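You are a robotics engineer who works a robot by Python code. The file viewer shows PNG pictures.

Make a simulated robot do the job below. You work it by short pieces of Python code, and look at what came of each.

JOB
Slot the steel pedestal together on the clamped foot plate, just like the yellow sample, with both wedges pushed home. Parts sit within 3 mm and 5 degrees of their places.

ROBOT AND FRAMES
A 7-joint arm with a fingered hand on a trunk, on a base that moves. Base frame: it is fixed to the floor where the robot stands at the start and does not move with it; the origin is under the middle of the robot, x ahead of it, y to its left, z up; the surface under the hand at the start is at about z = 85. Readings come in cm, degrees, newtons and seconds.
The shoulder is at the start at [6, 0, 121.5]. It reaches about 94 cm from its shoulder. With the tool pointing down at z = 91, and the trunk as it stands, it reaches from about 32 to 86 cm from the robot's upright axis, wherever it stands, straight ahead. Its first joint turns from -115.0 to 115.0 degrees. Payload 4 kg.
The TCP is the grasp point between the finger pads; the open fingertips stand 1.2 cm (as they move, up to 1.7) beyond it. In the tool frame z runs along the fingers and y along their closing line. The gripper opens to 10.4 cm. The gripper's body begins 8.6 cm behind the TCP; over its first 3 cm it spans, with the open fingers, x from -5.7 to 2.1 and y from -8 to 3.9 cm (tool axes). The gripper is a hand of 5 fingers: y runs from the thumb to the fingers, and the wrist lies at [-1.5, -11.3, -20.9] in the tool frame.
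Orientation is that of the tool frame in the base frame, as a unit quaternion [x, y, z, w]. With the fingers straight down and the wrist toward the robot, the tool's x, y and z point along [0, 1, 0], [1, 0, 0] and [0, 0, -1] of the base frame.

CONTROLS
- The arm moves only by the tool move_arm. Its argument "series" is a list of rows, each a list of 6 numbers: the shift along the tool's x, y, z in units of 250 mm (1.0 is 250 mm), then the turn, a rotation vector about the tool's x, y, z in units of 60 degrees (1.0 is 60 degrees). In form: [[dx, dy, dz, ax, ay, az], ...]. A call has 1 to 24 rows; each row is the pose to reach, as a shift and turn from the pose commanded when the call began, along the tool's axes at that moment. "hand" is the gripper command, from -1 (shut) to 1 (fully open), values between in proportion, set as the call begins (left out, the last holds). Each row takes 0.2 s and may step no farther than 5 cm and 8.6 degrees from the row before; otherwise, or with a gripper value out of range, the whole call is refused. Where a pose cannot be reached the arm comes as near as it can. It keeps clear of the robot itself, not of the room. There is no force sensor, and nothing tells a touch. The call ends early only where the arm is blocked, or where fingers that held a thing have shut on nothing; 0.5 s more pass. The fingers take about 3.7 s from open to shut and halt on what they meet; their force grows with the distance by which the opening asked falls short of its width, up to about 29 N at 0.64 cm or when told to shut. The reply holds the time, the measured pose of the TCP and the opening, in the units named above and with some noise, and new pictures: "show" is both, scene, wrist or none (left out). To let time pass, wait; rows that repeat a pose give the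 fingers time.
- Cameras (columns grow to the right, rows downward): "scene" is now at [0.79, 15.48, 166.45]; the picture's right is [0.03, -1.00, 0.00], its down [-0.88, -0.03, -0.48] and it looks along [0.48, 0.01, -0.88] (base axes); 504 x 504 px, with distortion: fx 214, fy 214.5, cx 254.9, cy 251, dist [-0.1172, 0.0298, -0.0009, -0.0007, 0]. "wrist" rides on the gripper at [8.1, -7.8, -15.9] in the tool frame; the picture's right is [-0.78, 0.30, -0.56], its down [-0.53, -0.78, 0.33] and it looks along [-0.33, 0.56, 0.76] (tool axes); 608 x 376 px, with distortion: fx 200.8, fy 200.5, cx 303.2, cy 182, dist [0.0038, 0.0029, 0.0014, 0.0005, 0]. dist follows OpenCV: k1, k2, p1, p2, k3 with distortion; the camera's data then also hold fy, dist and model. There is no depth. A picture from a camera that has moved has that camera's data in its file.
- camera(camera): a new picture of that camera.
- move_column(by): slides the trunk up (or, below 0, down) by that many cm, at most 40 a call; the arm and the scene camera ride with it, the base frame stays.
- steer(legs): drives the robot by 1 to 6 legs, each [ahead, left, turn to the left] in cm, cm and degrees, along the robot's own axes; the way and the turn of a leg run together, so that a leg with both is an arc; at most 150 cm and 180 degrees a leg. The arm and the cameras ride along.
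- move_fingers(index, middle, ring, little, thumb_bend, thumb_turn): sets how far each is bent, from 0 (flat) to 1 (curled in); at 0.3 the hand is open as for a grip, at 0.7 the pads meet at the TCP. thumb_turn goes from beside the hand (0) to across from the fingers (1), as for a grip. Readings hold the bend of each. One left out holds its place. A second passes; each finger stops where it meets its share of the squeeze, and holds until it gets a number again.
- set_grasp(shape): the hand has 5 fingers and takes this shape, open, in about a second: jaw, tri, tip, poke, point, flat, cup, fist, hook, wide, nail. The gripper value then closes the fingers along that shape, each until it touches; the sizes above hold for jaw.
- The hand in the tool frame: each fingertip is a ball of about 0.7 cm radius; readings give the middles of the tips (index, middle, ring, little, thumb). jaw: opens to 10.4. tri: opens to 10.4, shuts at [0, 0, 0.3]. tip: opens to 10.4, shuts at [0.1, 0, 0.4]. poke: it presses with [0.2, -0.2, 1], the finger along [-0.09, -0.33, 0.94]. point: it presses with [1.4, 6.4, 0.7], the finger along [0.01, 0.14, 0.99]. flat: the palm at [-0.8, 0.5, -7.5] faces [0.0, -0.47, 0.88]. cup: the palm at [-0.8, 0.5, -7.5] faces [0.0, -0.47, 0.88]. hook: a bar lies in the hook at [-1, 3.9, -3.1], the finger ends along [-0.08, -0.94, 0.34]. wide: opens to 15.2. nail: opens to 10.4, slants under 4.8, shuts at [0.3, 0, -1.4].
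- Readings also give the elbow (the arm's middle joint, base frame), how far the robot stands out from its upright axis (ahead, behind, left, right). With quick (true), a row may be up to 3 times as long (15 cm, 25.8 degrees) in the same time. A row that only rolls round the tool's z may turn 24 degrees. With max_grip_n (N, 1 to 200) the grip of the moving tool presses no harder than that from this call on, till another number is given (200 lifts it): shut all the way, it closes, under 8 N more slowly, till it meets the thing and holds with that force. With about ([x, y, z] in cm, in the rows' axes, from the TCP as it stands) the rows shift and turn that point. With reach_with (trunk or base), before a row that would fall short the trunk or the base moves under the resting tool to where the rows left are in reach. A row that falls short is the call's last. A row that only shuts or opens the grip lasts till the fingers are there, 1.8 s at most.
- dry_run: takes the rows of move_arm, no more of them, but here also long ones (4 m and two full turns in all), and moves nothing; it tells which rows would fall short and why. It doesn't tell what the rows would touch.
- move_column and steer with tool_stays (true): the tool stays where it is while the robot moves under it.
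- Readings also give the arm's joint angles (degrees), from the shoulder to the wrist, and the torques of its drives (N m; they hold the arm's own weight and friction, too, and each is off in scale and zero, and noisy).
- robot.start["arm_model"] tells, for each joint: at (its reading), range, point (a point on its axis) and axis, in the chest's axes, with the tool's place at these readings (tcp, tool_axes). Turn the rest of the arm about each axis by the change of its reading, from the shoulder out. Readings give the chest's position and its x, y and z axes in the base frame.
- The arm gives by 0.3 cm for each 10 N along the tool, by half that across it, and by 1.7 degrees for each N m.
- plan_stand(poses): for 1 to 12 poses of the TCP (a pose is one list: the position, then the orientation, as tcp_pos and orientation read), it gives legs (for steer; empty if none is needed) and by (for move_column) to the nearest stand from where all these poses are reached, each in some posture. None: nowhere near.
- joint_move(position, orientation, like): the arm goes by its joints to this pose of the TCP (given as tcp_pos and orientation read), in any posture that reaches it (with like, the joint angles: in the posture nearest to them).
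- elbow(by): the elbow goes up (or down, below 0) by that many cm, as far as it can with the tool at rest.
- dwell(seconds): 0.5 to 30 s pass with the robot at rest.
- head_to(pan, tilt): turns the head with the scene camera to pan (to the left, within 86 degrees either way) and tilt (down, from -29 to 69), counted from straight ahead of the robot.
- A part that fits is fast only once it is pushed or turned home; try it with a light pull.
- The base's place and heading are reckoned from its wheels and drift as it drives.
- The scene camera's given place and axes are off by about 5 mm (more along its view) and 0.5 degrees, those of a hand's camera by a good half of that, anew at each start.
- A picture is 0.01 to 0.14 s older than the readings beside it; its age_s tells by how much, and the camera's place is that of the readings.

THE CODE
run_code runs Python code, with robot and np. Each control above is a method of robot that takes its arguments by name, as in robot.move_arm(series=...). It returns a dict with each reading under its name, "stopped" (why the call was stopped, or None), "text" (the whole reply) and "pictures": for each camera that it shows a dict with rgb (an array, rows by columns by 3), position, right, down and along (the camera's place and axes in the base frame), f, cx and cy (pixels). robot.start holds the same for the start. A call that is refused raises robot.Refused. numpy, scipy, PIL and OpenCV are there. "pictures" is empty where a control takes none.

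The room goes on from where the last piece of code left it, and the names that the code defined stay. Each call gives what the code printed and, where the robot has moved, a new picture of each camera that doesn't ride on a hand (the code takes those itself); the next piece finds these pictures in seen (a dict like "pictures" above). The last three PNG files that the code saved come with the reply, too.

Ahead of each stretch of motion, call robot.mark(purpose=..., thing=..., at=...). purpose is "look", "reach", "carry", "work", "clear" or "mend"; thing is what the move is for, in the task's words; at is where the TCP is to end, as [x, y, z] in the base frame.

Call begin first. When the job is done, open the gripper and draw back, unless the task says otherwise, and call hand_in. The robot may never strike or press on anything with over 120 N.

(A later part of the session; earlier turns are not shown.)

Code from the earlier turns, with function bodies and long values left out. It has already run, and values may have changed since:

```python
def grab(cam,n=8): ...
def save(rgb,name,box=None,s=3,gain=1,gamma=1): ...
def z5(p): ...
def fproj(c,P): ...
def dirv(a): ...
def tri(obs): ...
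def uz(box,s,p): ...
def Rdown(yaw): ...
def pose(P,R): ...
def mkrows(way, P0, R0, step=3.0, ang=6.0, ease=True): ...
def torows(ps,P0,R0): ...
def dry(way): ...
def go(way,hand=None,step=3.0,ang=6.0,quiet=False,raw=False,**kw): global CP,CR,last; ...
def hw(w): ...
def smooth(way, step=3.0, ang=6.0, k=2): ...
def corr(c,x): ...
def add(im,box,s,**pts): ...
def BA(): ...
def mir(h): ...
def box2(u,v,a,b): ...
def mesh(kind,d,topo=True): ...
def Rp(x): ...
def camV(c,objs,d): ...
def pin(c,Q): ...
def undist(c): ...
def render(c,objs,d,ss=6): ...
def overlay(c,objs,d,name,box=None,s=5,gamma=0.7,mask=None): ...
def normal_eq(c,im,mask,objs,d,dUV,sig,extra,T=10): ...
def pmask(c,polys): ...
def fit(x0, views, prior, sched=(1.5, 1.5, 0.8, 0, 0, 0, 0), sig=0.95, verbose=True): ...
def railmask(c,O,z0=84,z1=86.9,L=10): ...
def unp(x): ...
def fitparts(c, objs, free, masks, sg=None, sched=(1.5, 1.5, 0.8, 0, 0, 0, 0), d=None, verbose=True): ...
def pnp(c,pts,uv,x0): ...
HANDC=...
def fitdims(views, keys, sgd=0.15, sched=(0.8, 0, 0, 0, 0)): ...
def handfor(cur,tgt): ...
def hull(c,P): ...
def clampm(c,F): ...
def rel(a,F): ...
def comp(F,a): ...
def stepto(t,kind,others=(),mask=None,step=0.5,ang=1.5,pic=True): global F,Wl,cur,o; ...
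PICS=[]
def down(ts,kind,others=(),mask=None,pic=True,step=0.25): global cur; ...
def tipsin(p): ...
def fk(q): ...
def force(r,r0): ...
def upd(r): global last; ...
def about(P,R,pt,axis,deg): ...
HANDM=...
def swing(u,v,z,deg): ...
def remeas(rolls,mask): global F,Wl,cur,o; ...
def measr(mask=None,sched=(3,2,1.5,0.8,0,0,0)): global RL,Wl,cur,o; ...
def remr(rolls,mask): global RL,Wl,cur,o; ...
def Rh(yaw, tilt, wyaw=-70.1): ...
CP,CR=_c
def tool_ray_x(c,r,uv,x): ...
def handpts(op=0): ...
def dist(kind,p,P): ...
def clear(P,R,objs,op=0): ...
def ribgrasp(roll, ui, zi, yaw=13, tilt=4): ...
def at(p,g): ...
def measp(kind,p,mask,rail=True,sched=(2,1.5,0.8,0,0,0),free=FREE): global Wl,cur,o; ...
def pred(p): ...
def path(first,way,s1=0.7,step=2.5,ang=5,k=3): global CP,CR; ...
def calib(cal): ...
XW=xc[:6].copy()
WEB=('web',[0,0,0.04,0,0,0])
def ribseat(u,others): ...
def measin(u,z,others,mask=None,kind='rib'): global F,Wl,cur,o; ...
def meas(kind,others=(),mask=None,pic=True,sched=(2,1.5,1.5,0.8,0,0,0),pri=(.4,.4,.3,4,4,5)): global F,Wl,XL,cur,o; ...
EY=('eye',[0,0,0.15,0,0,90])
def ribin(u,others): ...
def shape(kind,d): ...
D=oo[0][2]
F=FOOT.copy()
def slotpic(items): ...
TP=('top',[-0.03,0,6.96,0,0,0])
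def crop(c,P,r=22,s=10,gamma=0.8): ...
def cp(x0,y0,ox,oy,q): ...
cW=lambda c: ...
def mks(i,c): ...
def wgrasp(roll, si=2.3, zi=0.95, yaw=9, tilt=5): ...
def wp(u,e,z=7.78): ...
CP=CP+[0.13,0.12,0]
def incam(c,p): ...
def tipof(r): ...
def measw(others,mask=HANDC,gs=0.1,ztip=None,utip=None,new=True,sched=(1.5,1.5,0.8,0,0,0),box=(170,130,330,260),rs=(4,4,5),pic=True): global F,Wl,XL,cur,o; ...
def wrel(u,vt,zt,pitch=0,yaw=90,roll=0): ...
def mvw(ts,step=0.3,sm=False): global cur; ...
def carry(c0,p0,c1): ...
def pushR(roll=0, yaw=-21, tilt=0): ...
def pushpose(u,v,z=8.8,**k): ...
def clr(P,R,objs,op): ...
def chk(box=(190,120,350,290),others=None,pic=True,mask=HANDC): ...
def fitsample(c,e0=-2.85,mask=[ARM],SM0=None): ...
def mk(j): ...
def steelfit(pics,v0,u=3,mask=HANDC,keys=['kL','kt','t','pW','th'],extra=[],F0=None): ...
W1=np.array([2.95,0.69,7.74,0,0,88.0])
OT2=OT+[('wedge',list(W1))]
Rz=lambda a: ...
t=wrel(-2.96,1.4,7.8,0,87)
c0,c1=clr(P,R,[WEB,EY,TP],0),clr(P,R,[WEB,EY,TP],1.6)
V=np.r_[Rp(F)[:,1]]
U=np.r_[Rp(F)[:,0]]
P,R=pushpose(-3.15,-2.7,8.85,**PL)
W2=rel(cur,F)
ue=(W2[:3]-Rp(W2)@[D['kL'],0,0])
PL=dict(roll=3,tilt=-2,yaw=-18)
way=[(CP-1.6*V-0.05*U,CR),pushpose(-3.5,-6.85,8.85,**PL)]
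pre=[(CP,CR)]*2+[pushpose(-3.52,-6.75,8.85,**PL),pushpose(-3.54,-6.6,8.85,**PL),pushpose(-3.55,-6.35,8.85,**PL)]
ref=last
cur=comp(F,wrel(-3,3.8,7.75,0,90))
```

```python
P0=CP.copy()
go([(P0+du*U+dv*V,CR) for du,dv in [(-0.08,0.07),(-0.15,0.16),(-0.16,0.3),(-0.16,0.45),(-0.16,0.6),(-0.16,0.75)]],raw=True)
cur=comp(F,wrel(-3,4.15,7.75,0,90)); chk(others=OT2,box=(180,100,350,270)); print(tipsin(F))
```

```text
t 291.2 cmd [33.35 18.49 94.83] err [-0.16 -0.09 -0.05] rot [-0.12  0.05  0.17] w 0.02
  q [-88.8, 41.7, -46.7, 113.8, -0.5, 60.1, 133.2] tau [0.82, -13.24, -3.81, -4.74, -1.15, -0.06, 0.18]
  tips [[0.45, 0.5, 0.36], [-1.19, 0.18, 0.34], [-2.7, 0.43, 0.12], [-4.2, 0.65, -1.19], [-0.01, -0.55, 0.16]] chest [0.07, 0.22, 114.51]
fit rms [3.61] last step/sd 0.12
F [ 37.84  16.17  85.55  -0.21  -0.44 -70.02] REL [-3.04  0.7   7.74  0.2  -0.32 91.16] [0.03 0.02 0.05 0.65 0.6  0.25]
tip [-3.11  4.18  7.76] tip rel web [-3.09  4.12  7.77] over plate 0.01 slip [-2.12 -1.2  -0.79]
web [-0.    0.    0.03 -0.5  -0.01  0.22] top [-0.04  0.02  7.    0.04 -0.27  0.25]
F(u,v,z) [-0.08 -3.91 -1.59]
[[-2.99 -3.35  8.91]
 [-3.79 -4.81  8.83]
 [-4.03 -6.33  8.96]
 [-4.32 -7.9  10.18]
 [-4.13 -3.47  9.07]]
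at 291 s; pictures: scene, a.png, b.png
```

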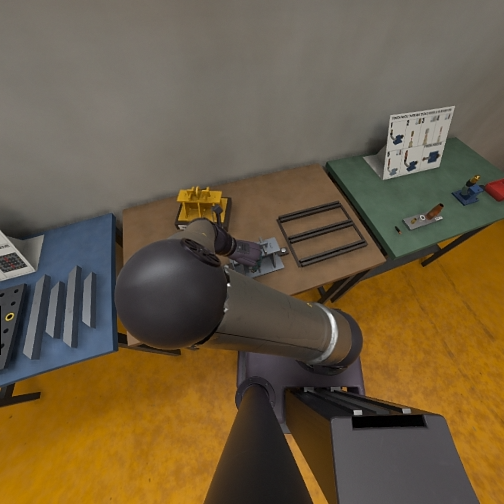

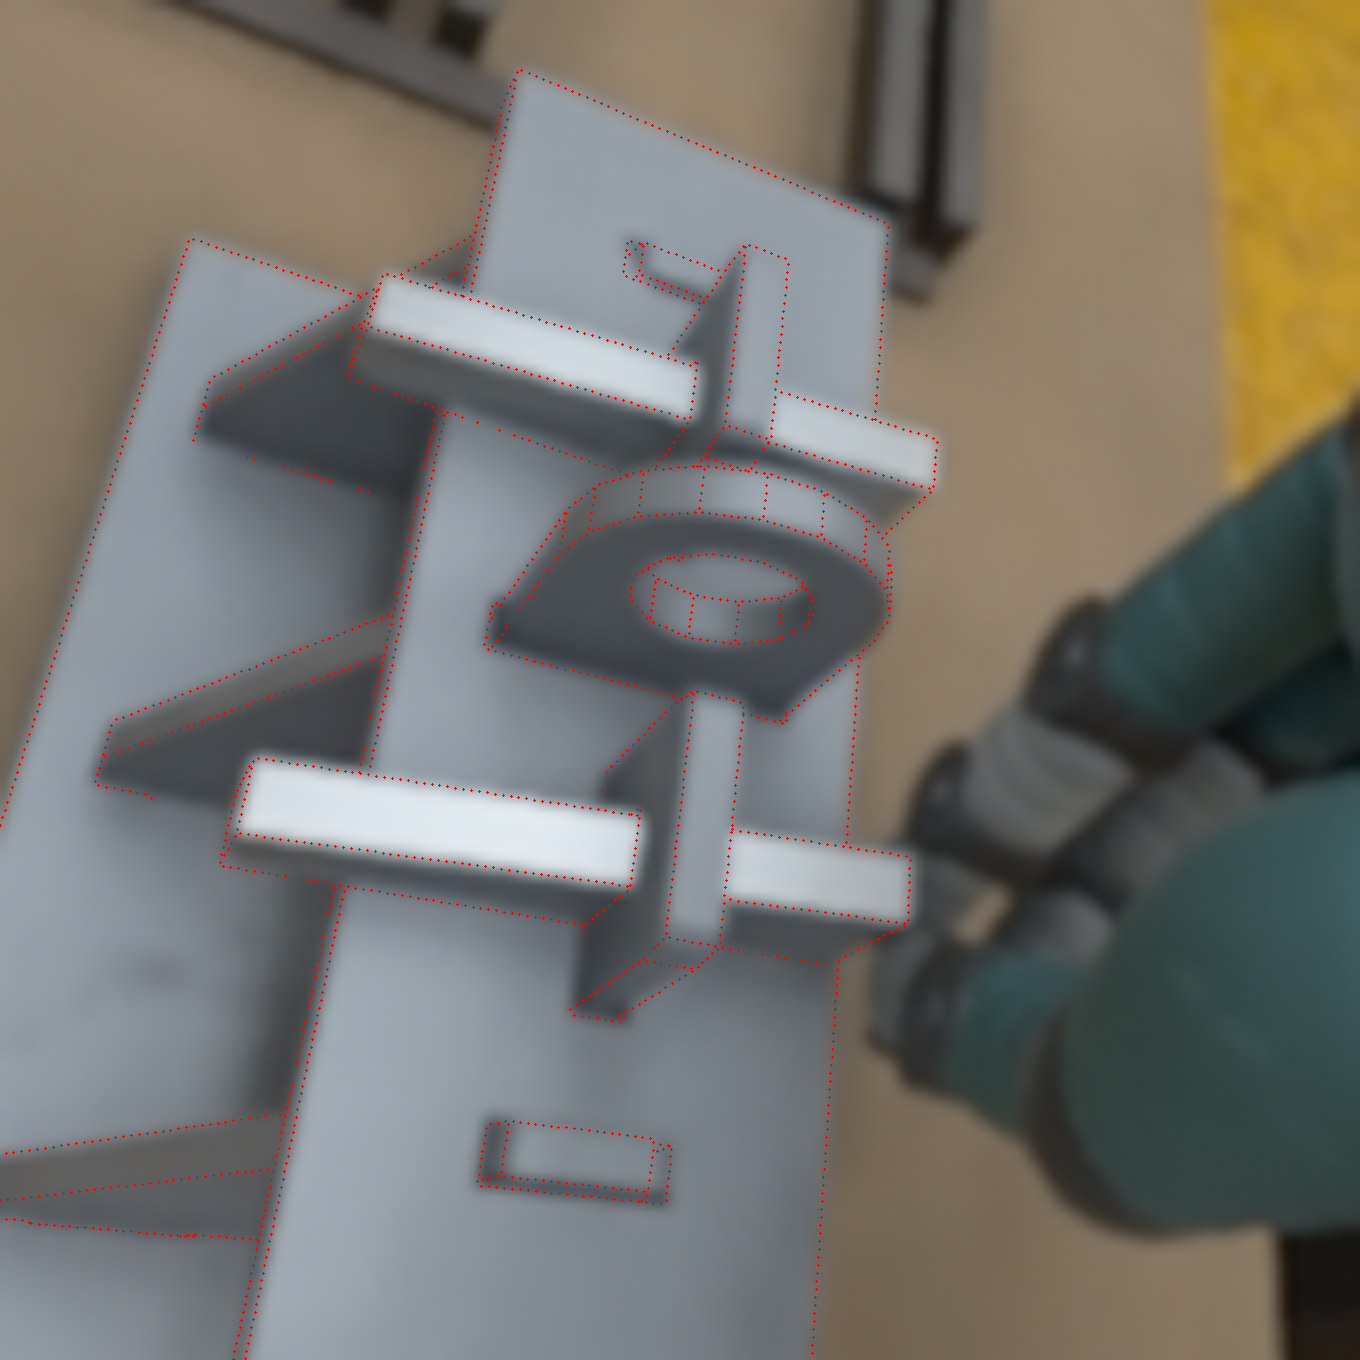

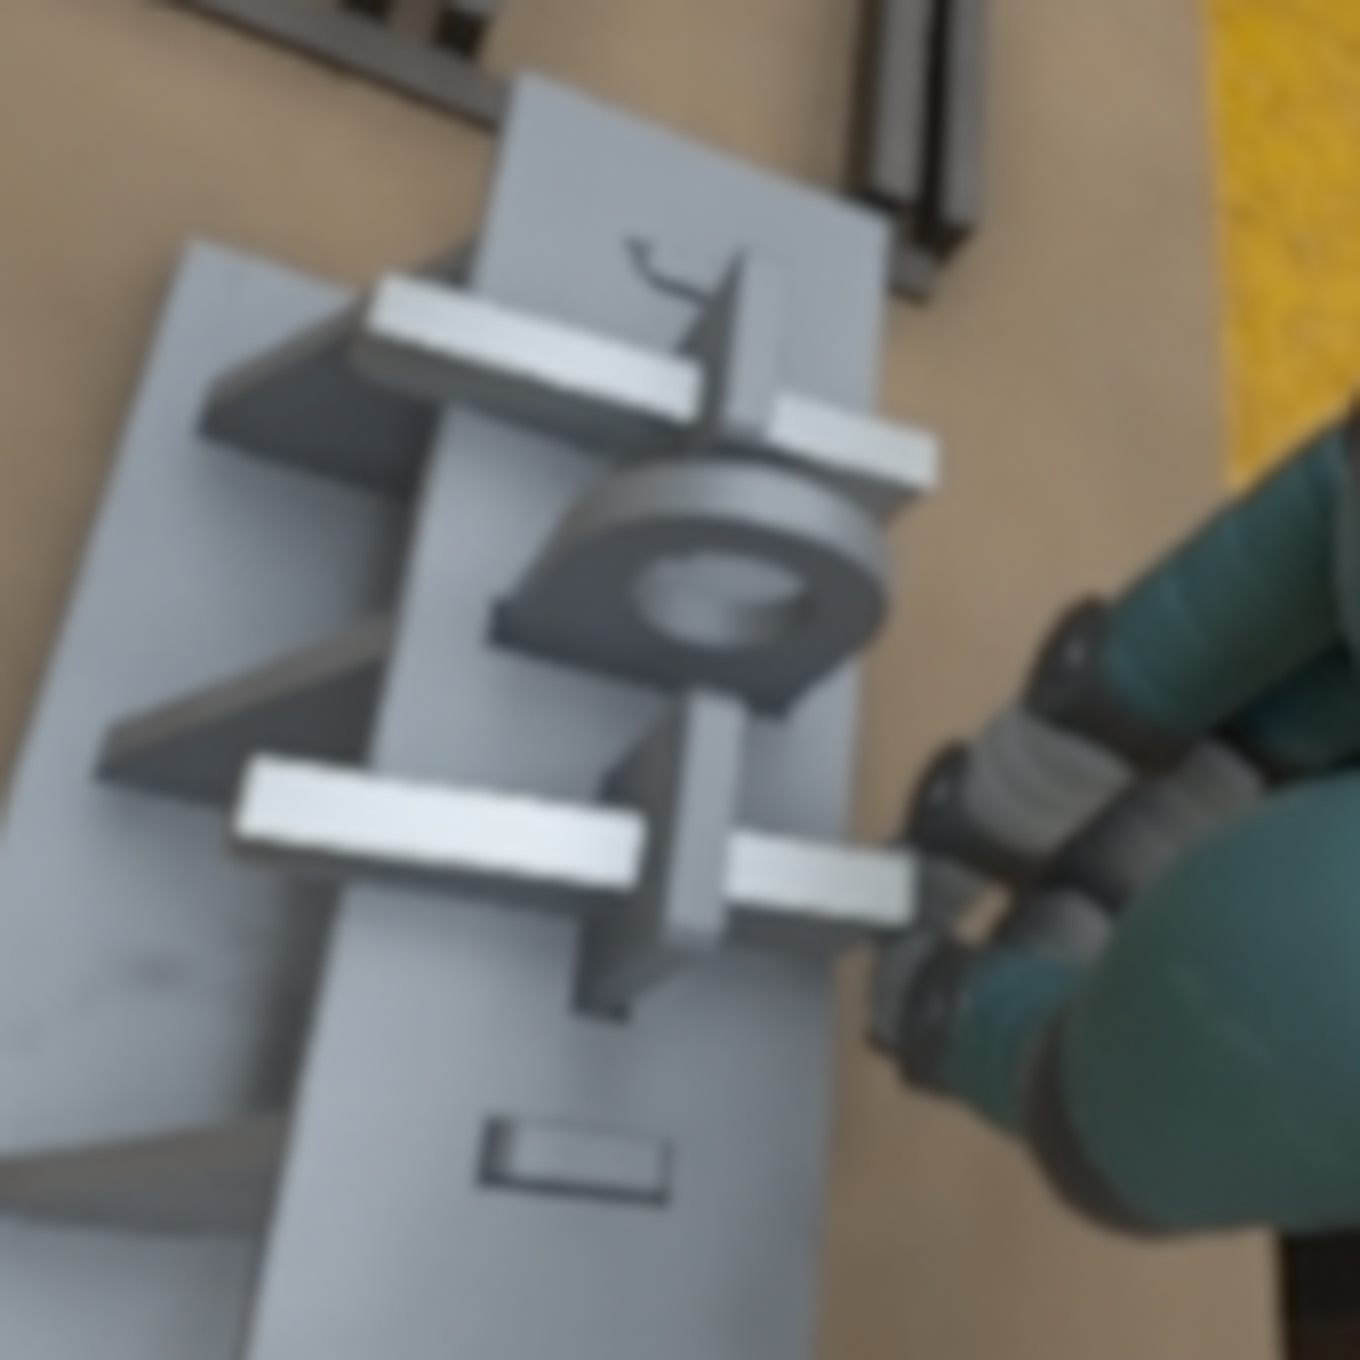

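```python
W2=np.array([-3.04,0.67,7.76,0,0,91.0]); W1[1]=0.66
def pinchpose(u,v,z=8.85,**k):
    R=pushR(**k); P=np.array([u,v,z])-R@np.array([0.28,-0.08,0.33]); Fq=np.r_[F[:3],0,0,F[5]]
    return (F[:3]+Rp(F)@P,Rp(Fq)@R)
TO=np.array([[0.58,1.45,0.4],[-1.1,1.5,0.4],[0.03,-1.6,0.28]]); TC=np.array([[0.55,0.95,0.4],[-1.15,0.2,0.35],[0.0,-1.1,0.25]])
for u,opts in [(-2.98,[dict(roll=3,tilt=-2,yaw=-18),dict(roll=8,tilt=-3,yaw=-17),dict(roll=12,tilt=-3,yaw=-17),dict(roll=14,tilt=-3,yaw=-18)]),(2.87,[dict(roll=8,tilt=3,yaw=-14),dict(roll=14,tilt=3,yaw=-14),dict(roll=14,tilt=8,yaw=-12),dict(roll=20,tilt=6,yaw=-12)])]:
    for k in opts:
        P,R=pinchpose(u,-2.25,8.95,**k)
        print(u,k,clr(P,R,[WEB,EY,TP],0.3),clr(P,R,[WEB,EY,TP],1.4)); print(((P+TC@R.T-F[:3])@Rp(F)).round(2).tolist())
print(dry([pinchpose(-3,-3.9,8.9,roll=12,tilt=-3,yaw=-17),pinchpose(-3,-2.25,8.9,roll=12,tilt=-3,yaw=-17),pinchpose(0,-4.5,8.9,roll=15,tilt=0,yaw=-15),pinchpose(3,-4.3,8.9,roll=20,tilt=6,yaw=-12),pinchpose(3,-2.25,8.9,roll=20,tilt=6,yaw=-12)]))
```

```text
-2.98 {'roll': 3, 'tilt': -2, 'yaw': -18} {'web0': 0.81, 'eye1': -0.06, 'top2': 0.48} {'web0': 0.81, 'eye1': 0.01, 'top2': 0.49}
[[-1.92, -2.31, 8.91], [-3.16, -3.69, 8.85], [-4.04, -2.2, 9.0]]
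-2.98 {'roll': 8, 'tilt': -3, 'yaw': -17} {'web0': 0.94, 'eye1': 0.04, 'top2': 0.5} {'web0': 0.89, 'eye1': 0.04, 'top2': 0.5}
[[-1.92, -2.29, 8.92], [-3.13, -3.68, 8.72], [-4.04, -2.22, 8.99]]
-2.98 {'roll': 12, 'tilt': -3, 'yaw': -17} {'web0': 1.02, 'eye1': 0.11, 'top2': 0.51} {'web0': 0.92, 'eye1': 0.09, 'top2': 0.5}
[[-1.92, -2.29, 8.92], [-3.13, -3.66, 8.62], [-4.04, -2.22, 8.99]]
-2.98 {'roll': 14, 'tilt': -3, 'yaw': -18} {'web0': 1.02, 'eye1': 0.19, 'top2': 0.46} {'web0': 0.9, 'eye1': 0.15, 'top2': 0.49}
[[-1.92, -2.31, 8.91], [-3.16, -3.64, 8.57], [-4.04, -2.21, 9.0]]
2.87 {'roll': 8, 'tilt': 3, 'yaw': -14} {'web0': 1.06, 'eye1': -0.27, 'top2': 0.41} {'web0': 1.02, 'eye1': -0.63, 'top2': 0.36}
[[3.93, -2.22, 8.82], [2.79, -3.69, 8.73], [1.82, -2.29, 9.09]]
2.87 {'roll': 14, 'tilt': 3, 'yaw': -14} {'web0': 1.15, 'eye1': -0.11, 'top2': 0.42} {'web0': 1.05, 'eye1': -0.47, 'top2': 0.36}
[[3.93, -2.21, 8.82], [2.79, -3.66, 8.58], [1.82, -2.31, 9.08]]
2.87 {'roll': 14, 'tilt': 8, 'yaw': -12} {'web0': 1.1, 'eye1': 0.12, 'top2': 0.35} {'web0': 1.13, 'eye1': -0.26, 'top2': 0.25}
[[3.91, -2.15, 8.75], [2.84, -3.66, 8.58], [1.84, -2.36, 9.16]]
2.87 {'roll': 20, 'tilt': 6, 'yaw': -12} {'web0': 1.09, 'eye1': 0.17, 'top2': 0.29} {'web0': 1.15, 'eye1': -0.15, 'top2': 0.3}
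[[3.92, -2.14, 8.79], [2.84, -3.61, 8.43], [1.83, -2.37, 9.12]]
every row is in reach
fingertips at the last pose, as now bent (base frame): [[37.1, 12.2, 94.5], [35.5, 12.2, 94.1], [33.9, 11.8, 93.7], [32.2, 11.1, 94.4], [36.3, 13.0, 94.6]]
at 291 s; pictures: scene
```

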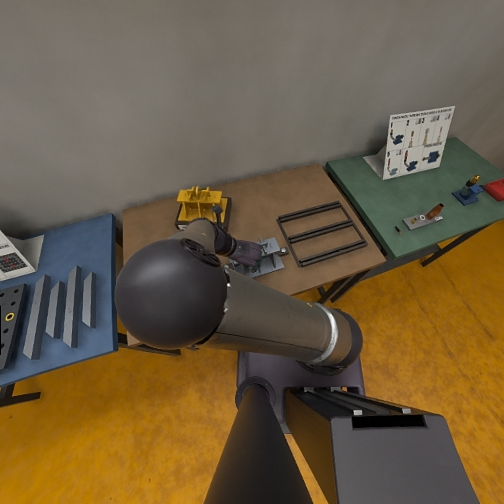

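```python
robot.mark(purpose='clear',thing='second wedge',at=[float(x) for x in CP-1.3*V])
P0=CP.copy()
go([(P0-0.35*V,CR),(P0-0.7*V,CR)],raw=True,quiet=True)
go([(P0-1.1*V+0.2*U,CR),(P0-1.3*V+0.4*U,CR)],raw=True,hand=hw(1.4))
def fullfit(c,mask=HANDM,pic=None,P0=None,verbose=True):
    cc=corr(c,XW)
    parts=[('web',[0,0,0.03,0,0,0]),('eye',[0,0,.12,0,0,90]),('rib',[-6,0,.04,0,0,90]),('rib',[6,0,.04,0,0,90]),('top',[-0.03,0,7.0,0,0,0.1]),('wedge',W2),('wedge',W1)]
    x0=np.concatenate([F]+[np.array(p,float) for k,p in parts]); x0[3:5]=0
    s=np.r_[.4,.4,.3,.4,.4,1,[.06,.08,.08,.4,.2,.4]*5,[.1,.3,.3,.3,.3,4]*2]
    f=lambda x:(cc,[('foot',x[:6])]+[(k,comp(x[:6],x[6+6*i:12+6*i])) for i,(k,p) in enumerate(parts)],D)
    def pr(x):
        X=x.reshape(-1,6); on=[(((X[i,:3]-X[5,:3])@Rp(X[5]))[2]-D['pt'])/0.01 for i in (6,7)]
        return np.r_[(x-x0)/s,on,(X[5,2]-X[1,2]-6.97)/0.03]
    x,sd=fit(x0,[(c,[mask]+clampm(c,F),f)],pr,sched=(2,1.5,0.8,0,0,0),sig=0.9)
    X=x.reshape(-1,6)
    if verbose:
        for (k,p),y in zip([('foot',0)]+parts,X): print('%-6s'%k,np.round(y,3).tolist())
    print('wedge v: foot frame %.3f %.3f  rel web %.3f %.3f  rel top %.3f %.3f'%(X[6,1],X[7,1],rel(X[6],X[1])[1],rel(X[7],X[1])[1],rel(X[6],X[5])[1],rel(X[7],X[5])[1]))
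    if pic: overlay(*f(x),'a.png',box=pic,s=6)
    return X
Wl=grab('wrist',12); PICS.append(Wl)
XF=fullfit(Wl,pic=(130,90,340,310)); save(Wl['rgb'],'b.png',None,2,gamma=0.7)
fullfit(PICS[-2],mask=HANDC,verbose=False); fullfit(PICS[-3],mask=HANDC,verbose=False);
```

```text
t 293.1 cmd [32.27 17.67 94.83] err [ 0.02 -0.01  0.07] rot [ 0.11 -0.06  0.17] w 1.24
  q [-90.2, 40.4, -47.2, 116.1, -0.9, 59.1, 134.0] tau [-0.31, -11.71, -2.66, -2.83, -0.66, 0.58, 0.18]
  tips [[0.66, 1.44, 0.48], [-1.1, 1.4, 0.43], [-2.75, 1.4, -0.04], [-4.26, 1.62, -1.21], [0.04, -1.44, 0.24]] chest [0.12, 0.23, 114.51]
fit rms [3.48] last step/sd 0.14
foot   [37.85, 16.302, 85.59, -0.161, -0.302, -70.068]
web    [0.03, -0.071, 0.025, -0.62, 0.088, 0.133]
eye    [-0.071, 0.049, 0.152, 0.167, -0.072, 90.501]
rib    [-6.022, 0.062, 0.041, 0.171, 0.035, 90.065]
rib    [5.936, 0.076, -0.01, 0.135, 0.053, 90.344]
top    [-0.028, -0.004, 6.999, -0.003, -0.249, 0.223]
wedge  [-3.06, 0.652, 7.751, 0.079, 0.027, 91.013]
wedge  [2.959, 0.599, 7.776, -0.121, -0.068, 88.08]
wedge v: foot frame 0.652 0.599  rel web 0.646 0.580  rel top 0.667 0.591
fit rms [3.63] last step/sd 0.08
wedge v: foot frame 0.678 0.628  rel web 0.646 0.568  rel top 0.683 0.602
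fit rms [3.35] last step/sd 0.30
wedge v: foot frame 0.357 0.560  rel web 0.416 0.593  rel top 0.425 0.595
at 293 s; pictures: scene, a.png, b.png
```

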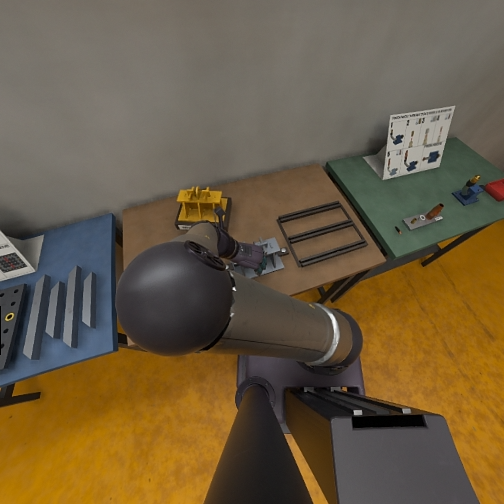

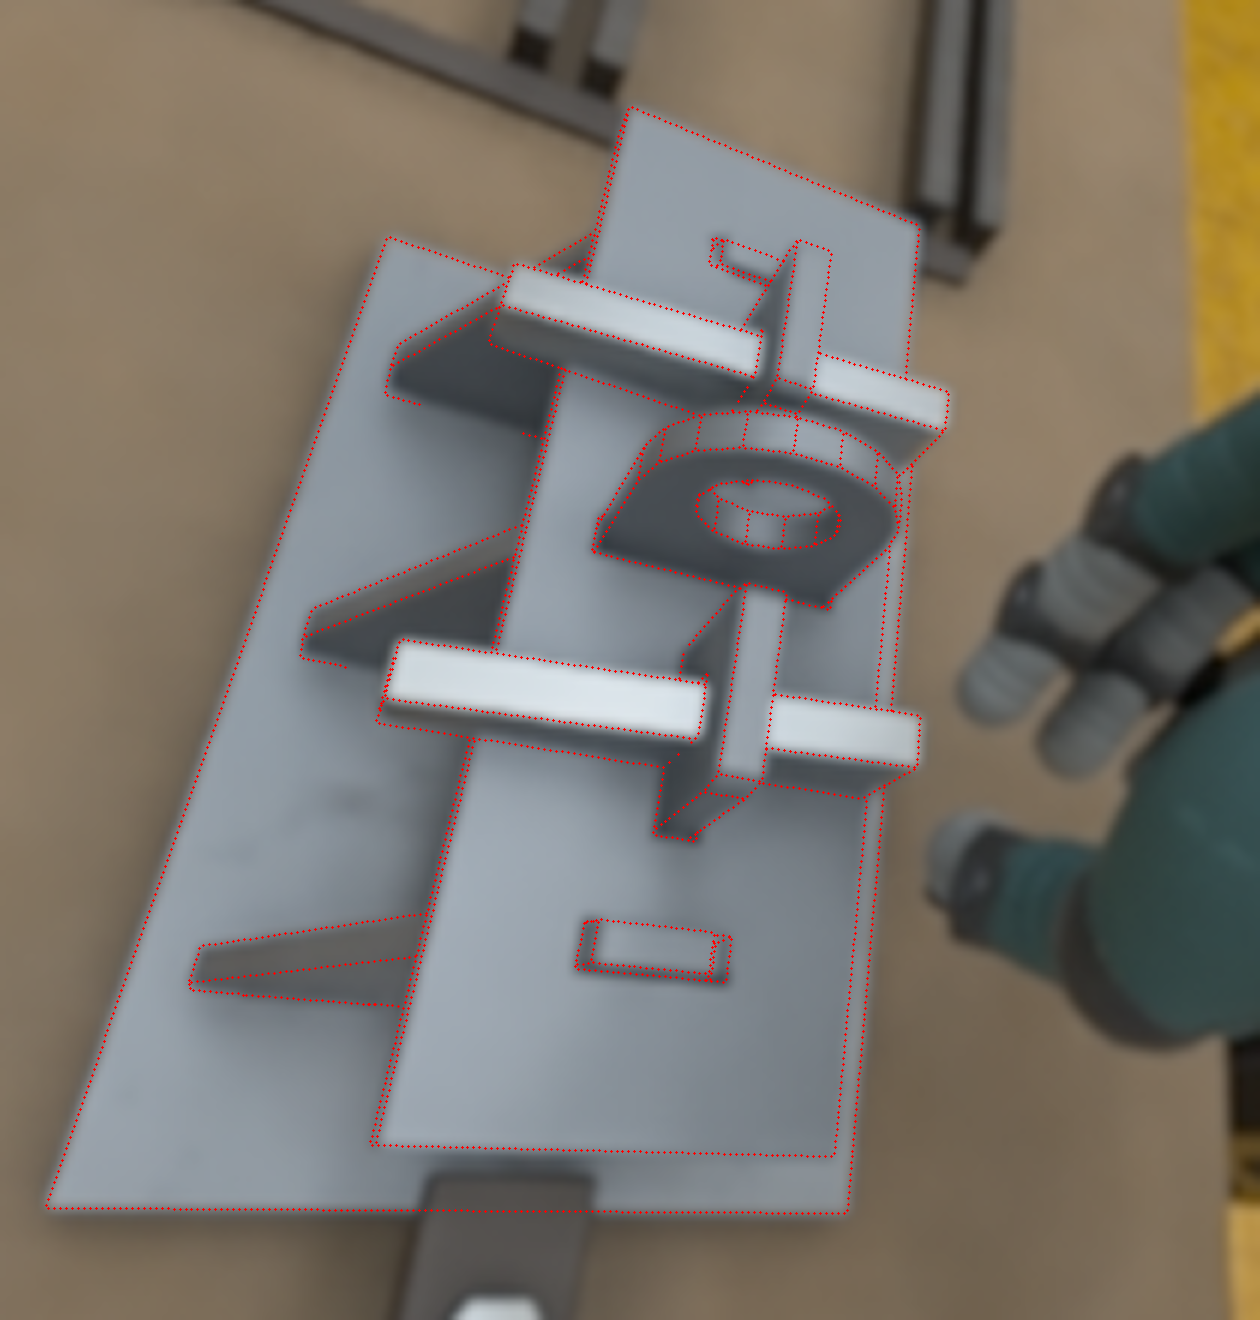

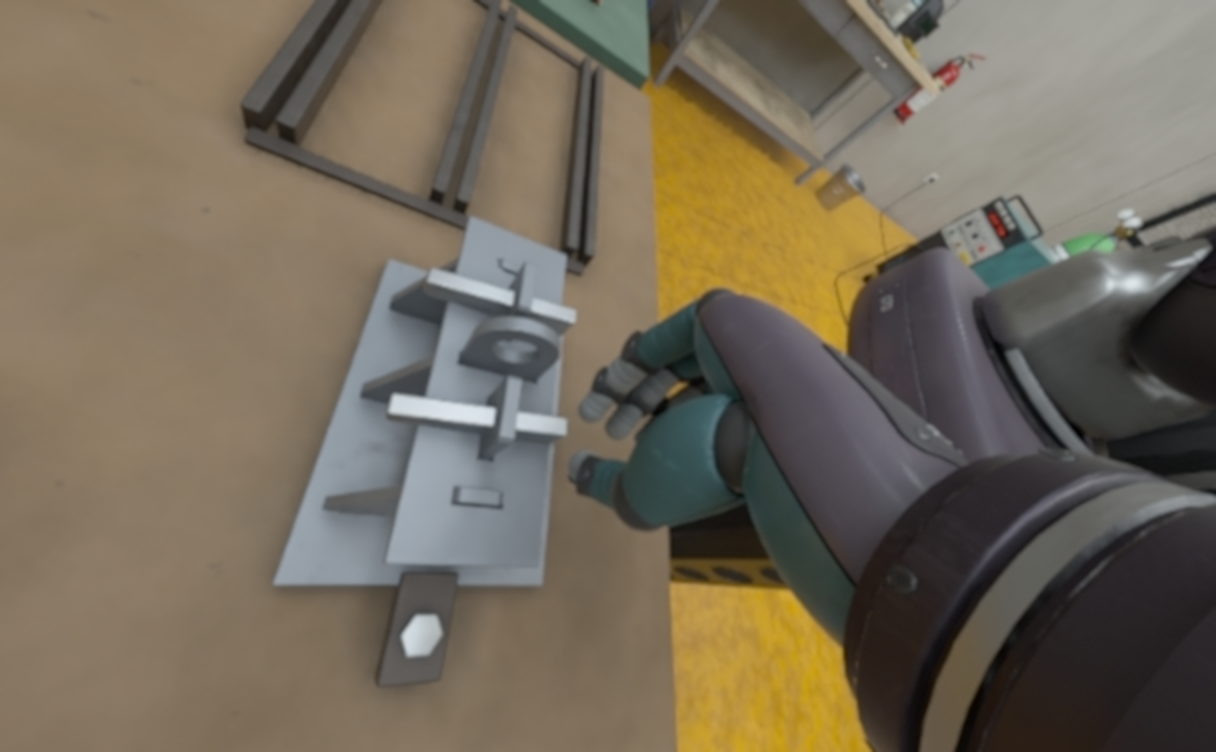

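```python
import itertools
W2=XF[6].copy(); W1=XF[7].copy()
for u,tl in [(-3.0,[-3,-8,-13,-18]),(2.86,[6,12,18,24])]:
    out=[]
    for roll,tilt,yaw,z in itertools.product([3,10,17],tl,[-24,-18,-12,-6],[8.85,9.1]):
        P,R=pinchpose(u,-2.3,z,roll=roll,tilt=tilt,yaw=yaw); T_=(P+TC@R.T-F[:3])@Rp(F)
        if min(T_[0,1],T_[2,1])<-2.5 or max(T_[0,2],T_[2,2])>9.5: continue
        m=min(min(clr(P,R,[WEB,EY,TP],op).values()) for op in (0.3,1.25))
        out.append((m,roll,tilt,yaw,z,T_.round(2).tolist()))
    out.sort(reverse=True)
    for r in out[:8]: print(u,r)
    print([r[:5] for r in out if r[1]==3][:3],[r[:5] for r in out if r[1]==10][:3])
```

```text
-3.0 (0.53, 10, -13, -24, 9.1, [[-1.96, -2.5, 9.23], [-3.32, -3.68, 8.76], [-4.04, -2.11, 8.98]])
-3.0 (0.52, 17, -8, -24, 9.1, [[-1.95, -2.49, 9.12], [-3.33, -3.64, 8.62], [-4.05, -2.13, 9.09]])
-3.0 (0.47, 17, -3, -24, 9.1, [[-1.95, -2.46, 9.03], [-3.33, -3.64, 8.65], [-4.05, -2.15, 9.18]])
-3.0 (0.47, 10, -8, -24, 9.1, [[-1.95, -2.48, 9.14], [-3.32, -3.69, 8.79], [-4.05, -2.13, 9.07]])
-3.0 (0.43, 17, -18, -18, 9.1, [[-1.97, -2.44, 9.32], [-3.17, -3.66, 8.6], [-4.03, -2.18, 8.88]])
-3.0 (0.41, 17, -13, -18, 9.1, [[-1.95, -2.41, 9.24], [-3.17, -3.66, 8.62], [-4.05, -2.21, 8.97]])
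-3.0 (0.41, 10, -8, -24, 8.85, [[-1.95, -2.48, 8.89], [-3.32, -3.69, 8.54], [-4.05, -2.13, 8.82]])
-3.0 (0.4, 10, -3, -24, 9.1, [[-1.95, -2.47, 9.05], [-3.33, -3.69, 8.82], [-4.05, -2.15, 9.16]])
[(0.4, 3, -13, -24, 9.1), (0.36, 3, -18, -24, 9.1), (0.35, 3, -8, -24, 9.1)] [(0.53, 10, -13, -24, 9.1), (0.47, 10, -8, -24, 9.1), (0.41, 10, -8, -24, 8.85)]
2.86 (0.19, 17, 18, -12, 9.1, [[3.85, -2.13, 8.73], [2.83, -3.69, 8.66], [1.88, -2.48, 9.48]])
2.86 (0.1, 10, 18, -12, 9.1, [[3.85, -2.18, 8.71], [2.83, -3.73, 8.83], [1.88, -2.43, 9.49]])
2.86 (0.07, 3, 18, -6, 9.1, [[3.83, -2.12, 8.71], [2.97, -3.74, 8.96], [1.89, -2.49, 9.5]])
2.86 (0.06, 17, 12, -12, 9.1, [[3.88, -2.17, 8.83], [2.83, -3.69, 8.66], [1.84, -2.45, 9.38]])
2.86 (0.02, 17, 12, -12, 8.85, [[3.88, -2.17, 8.58], [2.83, -3.69, 8.41], [1.84, -2.45, 9.13]])
2.86 (-0.06, 17, 18, -12, 8.85, [[3.85, -2.13, 8.48], [2.83, -3.69, 8.41], [1.88, -2.48, 9.23]])
2.86 (-0.08, 10, 18, -12, 8.85, [[3.85, -2.18, 8.46], [2.83, -3.73, 8.58], [1.88, -2.43, 9.24]])
2.86 (-0.08, 3, 18, -6, 8.85, [[3.83, -2.12, 8.46], [2.97, -3.74, 8.71], [1.89, -2.49, 9.25]])
[(0.07, 3, 18, -6, 9.1), (-0.08, 3, 18, -6, 8.85), (-0.1, 3, 18, -24, 8.85)] [(0.1, 10, 18, -12, 9.1), (-0.08, 10, 18, -12, 8.85), (-0.1, 10, 18, -18, 8.85)]
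at 293 s; pictures: none, as the robot has not moved
```

```python
PP=dict(roll=10,tilt=-5,yaw=-21)
way=[pinchpose(-3.0,-3.5,8.95,**PP),pinchpose(-3.0,-2.28,8.95,**PP)]
rows=smooth(way,0.5,4)
cl=[clr(p,r,[WEB,EY,TP,('wedge',W2)],1.25) for p,r in rows]; print(cl[-1],min(min(c.values()) for c in cl))
if min(min(c.values()) for c in cl)>0.05:
    robot.mark(purpose='reach',thing='thick end of the second wedge, for a light pull',at=[float(x) for x in way[-1][0]])
    go(rows,raw=True)
    Wl=grab('wrist',8); PICS.append(Wl); X=fullfit(Wl,verbose=False); print(tipsin(X[0]))
    save(Wl['rgb'],'a.png',(190,120,350,270),8,gamma=0.7)
```

```text
{'web0': 0.82, 'eye1': 0.29, 'top2': 0.53, 'wedge3': 0.24} 0.24
t 294.8 cmd [34.34 18.23 94.76] err [-0.1   0.1   0.06] rot [ 0.03  0.31 -0.04] w 1.29
  q [-92.1, 43.7, -49.4, 114.7, -0.6, 57.2, 140.7] tau [0.73, -11.65, -2.63, -2.91, -0.55, 0.31, 0.06]
  tips [[0.66, 1.44, 0.48], [-1.1, 1.4, 0.43], [-2.75, 1.4, -0.04], [-4.26, 1.62, -1.21], [-0.15, -1.38, 0.24]] chest [0.09, 0.23, 114.51]
fit rms [3.84] last step/sd 0.15
wedge v: foot frame 0.633 0.571  rel web 0.638 0.557  rel top 0.657 0.566
[[-1.43 -2.59  8.79]
 [-2.1  -4.19  8.51]
 [-2.73 -5.78  8.66]
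 [-3.16 -7.44  9.53]
 [-4.36 -2.33  8.85]]
at 295 s; pictures: scene, a.png
```

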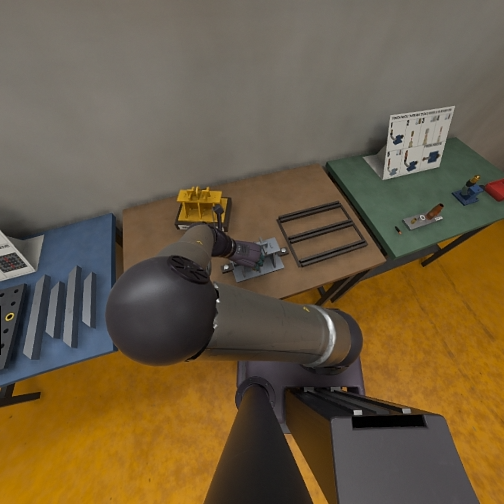

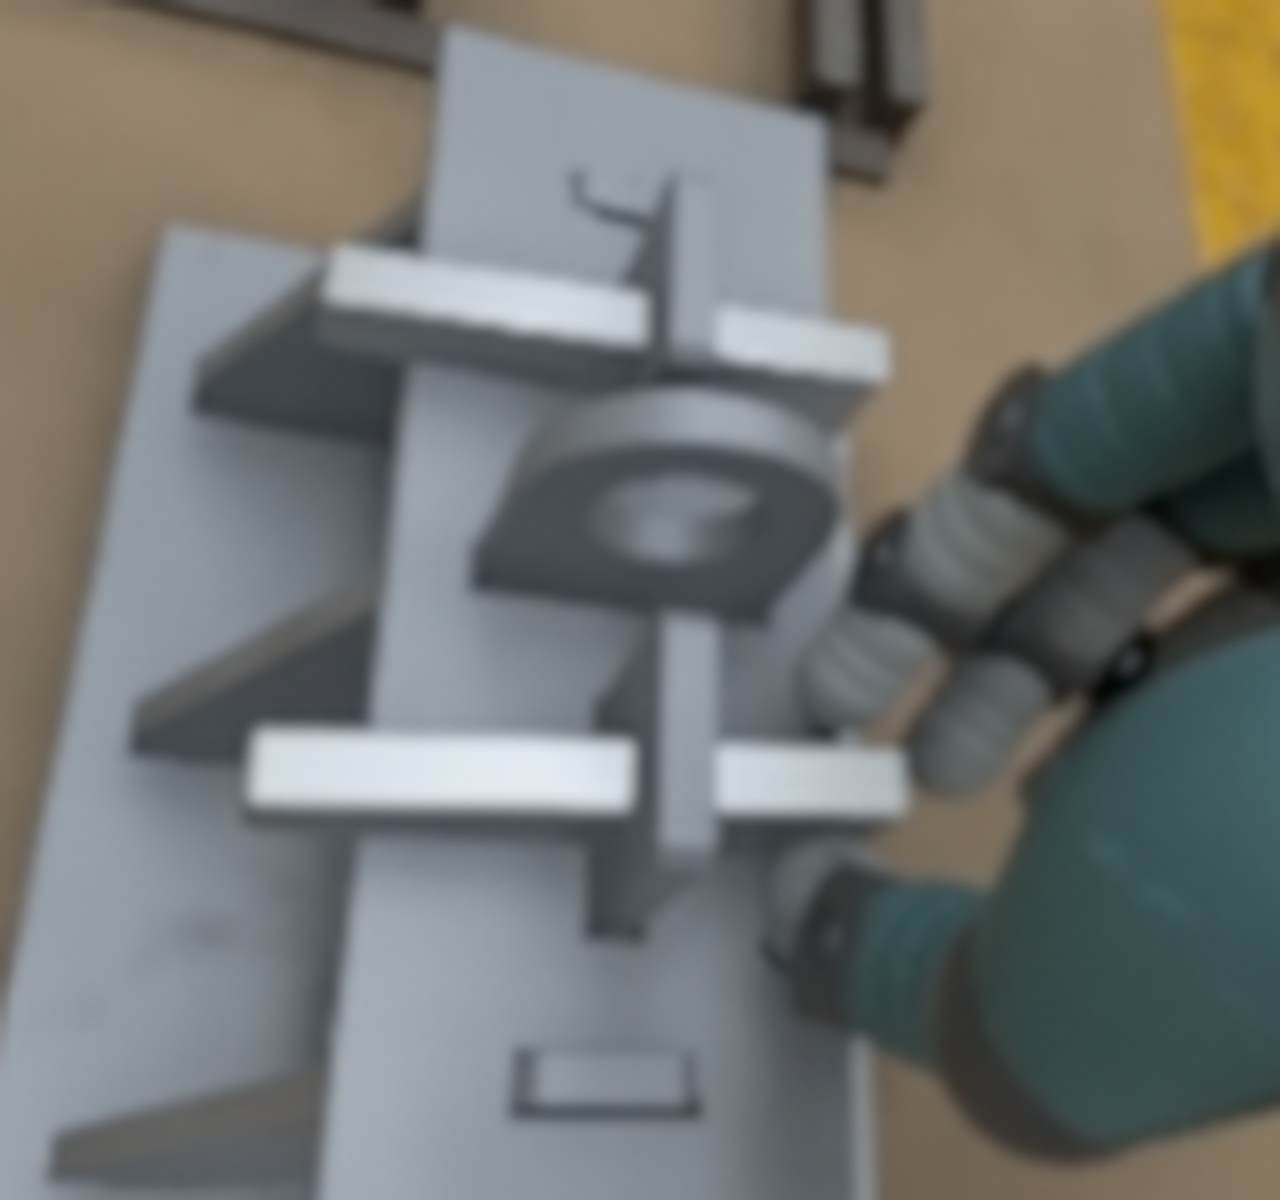

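```python
robot.mark(purpose='work',thing='light pull on the second wedge',at=[float(x) for x in CP-0.25*V])
go([(CP-0.07*U,CR)]*6,raw=True,hand=-1,max_grip_n=3); ref=last
Wl=grab('wrist',8); PICS.append(Wl); X=fullfit(Wl,mask=HANDC,verbose=False); print(X[6]); print(tipsin(X[0]))
save(Wl['rgb'],'a.png',(190,120,350,270),6,gamma=0.7)
if abs(X[6][5]-90)<3.5 and last['gripper_width']<0.9:
    go([(CP-0.25*V,CR)],step=0.09)
    Wl=grab('wrist',8); PICS.append(Wl); X=fullfit(Wl,mask=HANDC,verbose=False); print(X[6],X[5]); print(tipsin(X[0])); print(force(last,ref)@Rp(F))
    save(Wl['rgb'],'b.png',(190,120,350,270),6,gamma=0.7)
```

```text
t 296.8 cmd [34.32 18.29 94.76] err [-0.05  0.2   0.05] rot [0.25 0.2  0.1 ] w 0.0
  q [-92.1, 43.6, -49.4, 114.5, -0.5, 57.3, 140.7] tau [0.79, -11.54, -3.13, -1.77, -0.8, 0.76, 0.06]
  tips [[0.58, 0.81, 0.37], [-1.11, 0.48, 0.4], [-2.71, 0.19, 0.1], [-4.3, 0.4, -1.24], [-0.1, -1.01, 0.32]] chest [0.09, 0.26, 114.51]
fit rms [3.68] last step/sd 0.15
wedge v: foot frame 0.614 0.587  rel web 0.653 0.605  rel top 0.662 0.609
[-3.06  0.61  7.75  0.05  0.   90.97]
[[-2.26 -2.35  8.99]
 [-3.17 -3.77  8.64]
 [-4.03 -5.18  8.64]
 [-4.5  -6.94  9.65]
 [-4.2  -2.31  8.91]]
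t 297.8 cmd [34.08 18.21 94.76] err [0.04 0.08 0.12] rot [0.13 0.2  0.09] w 0.0
  q [-92.4, 43.4, -49.5, 115.1, -0.6, 57.0, 140.8] tau [-0.25, -11.75, -2.86, -2.02, -0.73, 0.79, 0.1]
  tips [[0.62, 0.87, 0.4], [-1.11, 0.48, 0.4], [-2.71, 0.19, 0.1], [-4.3, 0.4, -1.24], [-0.1, -1.01, 0.32]] chest [0.11, 0.24, 114.5]
fit rms [3.67] last step/sd 0.22
wedge v: foot frame 0.400 0.606  rel web 0.424 0.610  rel top 0.433 0.613
[-2.97  0.4   7.75  0.12  0.05 93.93] [-0.04 -0.02  7.   -0.12 -0.25  0.26]
[[-2.   -2.43  9.05]
 [-2.98 -3.87  8.72]
 [-3.85 -5.28  8.71]
 [-4.32 -7.04  9.73]
 [-4.02 -2.42  8.97]]
[ 1.57  0.61 -1.58]
at 298 s; pictures: scene, a.png, b.png
```

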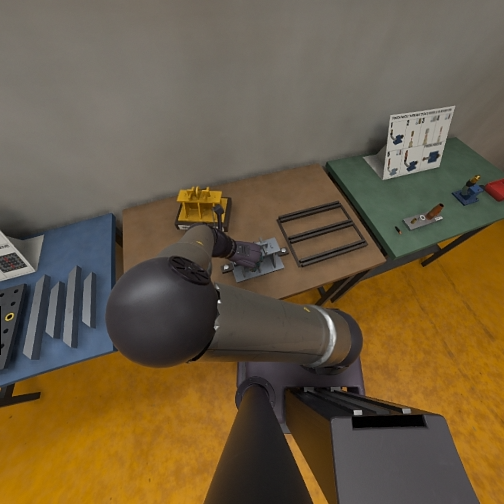

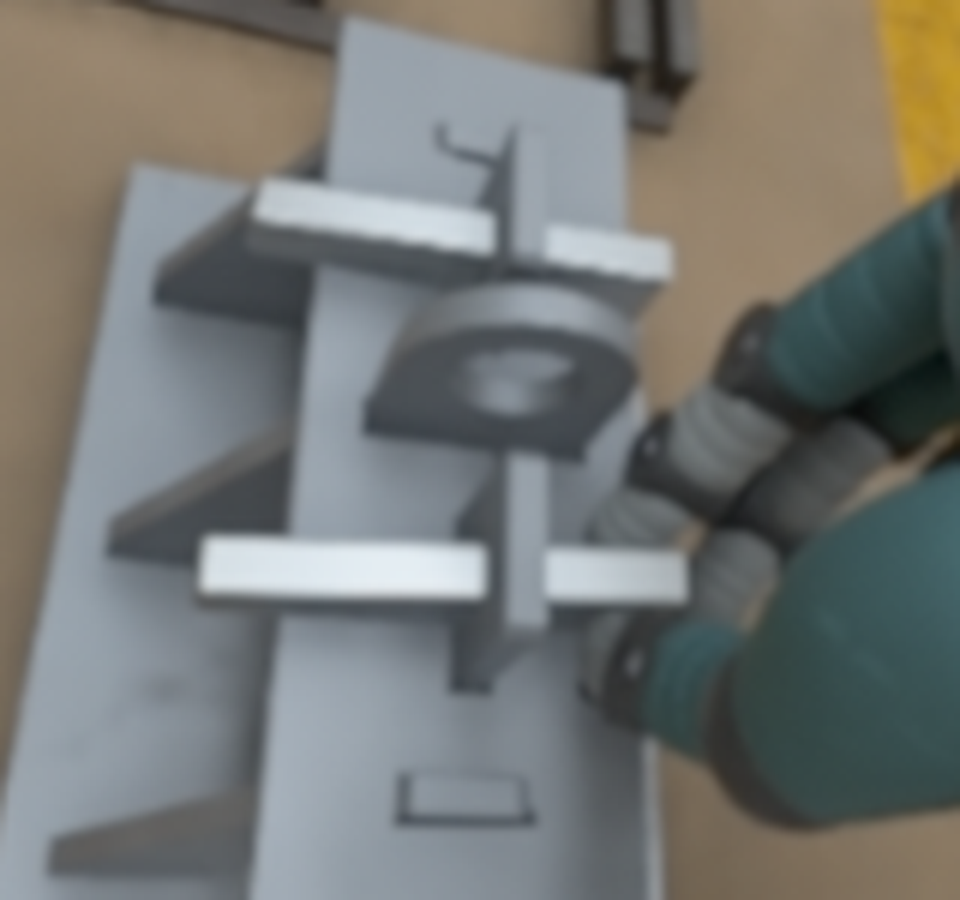

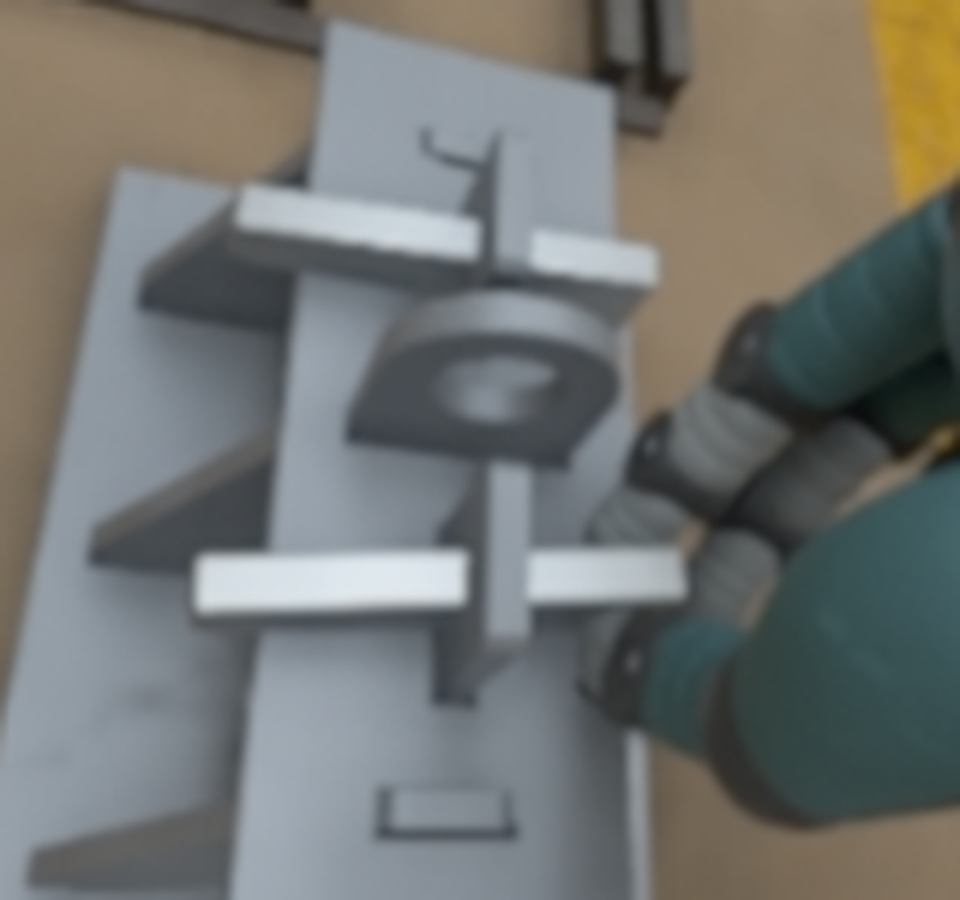

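```python
P0=CP.copy(); ref=last
robot.mark(purpose='work',thing='push the second wedge home',at=[float(x) for x in P0+0.85*V-0.05*U])
go([(P0+du*U+dv*V,CR) for du,dv in [(-0.04,0.05),(-0.06,0.15),(-0.06,0.28),(-0.05,0.42),(-0.04,0.56),(-0.03,0.7),(-0.02,0.85)]],raw=True,hand=-1,max_grip_n=14)
Wl=grab('wrist',8); PICS.append(Wl); X=fullfit(Wl,mask=HANDC,verbose=False); print(X[6],X[5],X[1]); print(tipsin(X[0])); print(force(last,ref)@Rp(F))
save(Wl['rgb'],'b.png',(190,120,350,270),6,gamma=0.7)
```

```text
t 299.8 cmd [34.87 18.52 94.76] err [-0.21 -0.06  0.15] rot [-0.09  0.32  0.06] w 0.0
  q [-91.4, 44.2, -49.2, 113.7, -0.5, 57.7, 140.2] tau [0.47, -12.81, -4.18, -4.54, -1.22, -0.49, 0.24]
  tips [[0.67, 0.83, 0.53], [-1.15, 0.35, 0.29], [-2.75, 0.04, 0.08], [-4.32, 0.25, -1.21], [-0.18, -0.72, 0.33]] chest [-0.12, 0.34, 114.6]
fit rms [3.73] last step/sd 0.18
wedge v: foot frame 0.729 0.650  rel web 0.644 0.537  rel top 0.789 0.662
[-3.05  0.73  7.73  0.12  0.04 94.91] [-0.02 -0.03  6.98  0.15 -0.26  0.45] [ 0.01  0.    0.01 -0.71 -0.04  0.26]
[[-2.04 -1.91  8.88]
 [-3.16 -3.44  8.77]
 [-4.03 -4.82  8.67]
 [-4.5  -6.56  9.65]
 [-3.8  -2.15  8.9 ]]
[-0.04 -6.16 -0.63]
at 300 s; pictures: scene, b.png
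```

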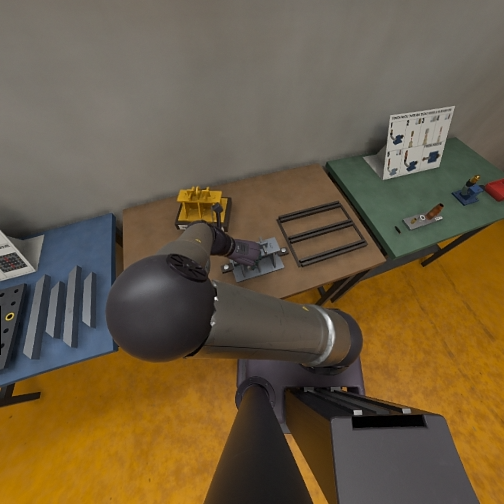

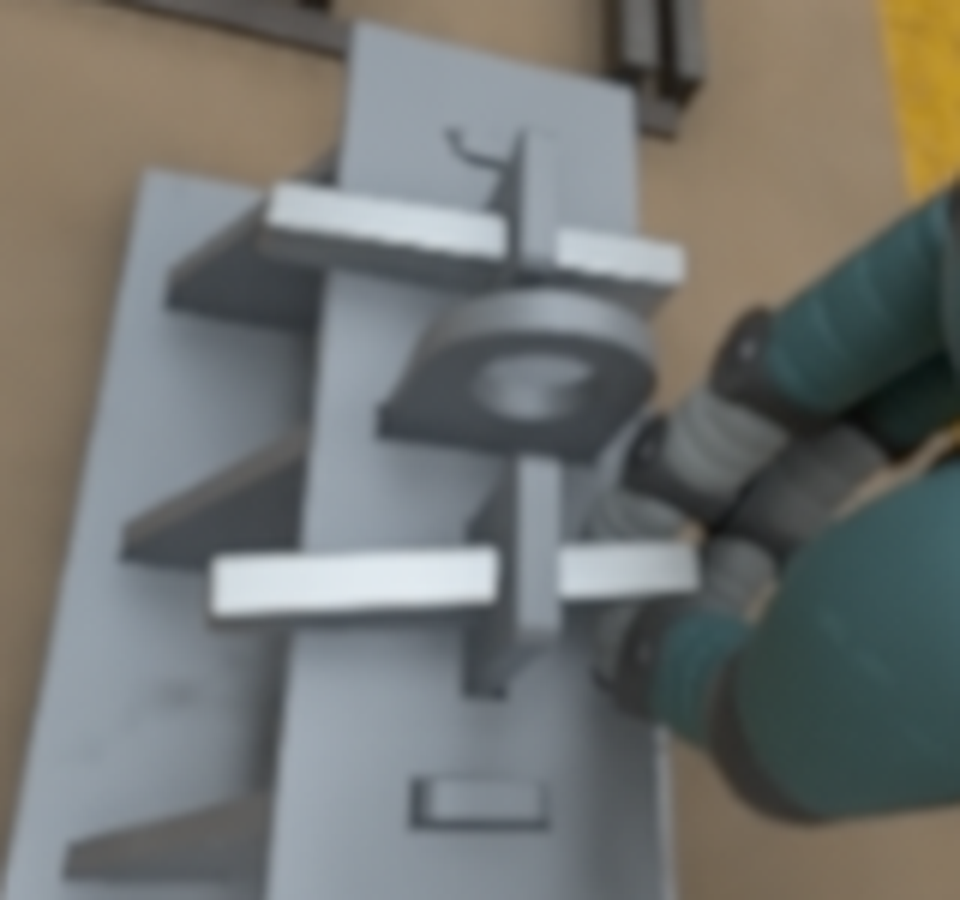

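```python
go([(CP-0.27*U+0.05*V,CR)],step=0.1)
Wl=grab('wrist',8); PICS.append(Wl); X=fullfit(Wl,mask=HANDC,verbose=False); print(X[6],X[7],X[5],X[1]); print(tipsin(X[0])); print(force(last,ref)@Rp(F))
save(Wl['rgb'],'b.png',(190,120,350,270),6,gamma=0.7)
```

```text
t 300.9 cmd [34.83 18.79 94.76] err [-0.23 -0.08  0.07] rot [-0.2   0.2  -0.06] w 0.0
  q [-91.4, 44.4, -49.1, 113.2, -0.4, 58.2, 140.3] tau [-0.26, -13.04, -2.82, -5.94, -0.56, -0.79, 0.22]
  tips [[0.5, 0.85, 0.61], [-1.15, 0.35, 0.29], [-2.61, 0.0, 0.06], [-4.32, 0.25, -1.21], [-0.12, -0.71, 0.25]] chest [-0.02, 0.12, 114.48]
fit rms [3.51] last step/sd 0.56
wedge v: foot frame 0.747 0.661  rel web 0.667 0.561  rel top 0.709 0.618
[-3.04  0.75  7.74  0.09  0.06 93.59] [ 2.98  0.66  7.77 -0.25 -0.16 87.96] [-0.03  0.04  6.99  0.02 -0.23  0.06] [ 0.   -0.01  0.02 -0.74  0.    0.19]
[[-2.3  -1.99  8.67]
 [-3.38 -3.37  8.66]
 [-4.25 -4.61  8.6 ]
 [-4.74 -6.49  9.52]
 [-4.01 -2.04  8.88]]
[ 3.53 -6.04  0.42]
at 301 s; pictures: scene, b.png
```

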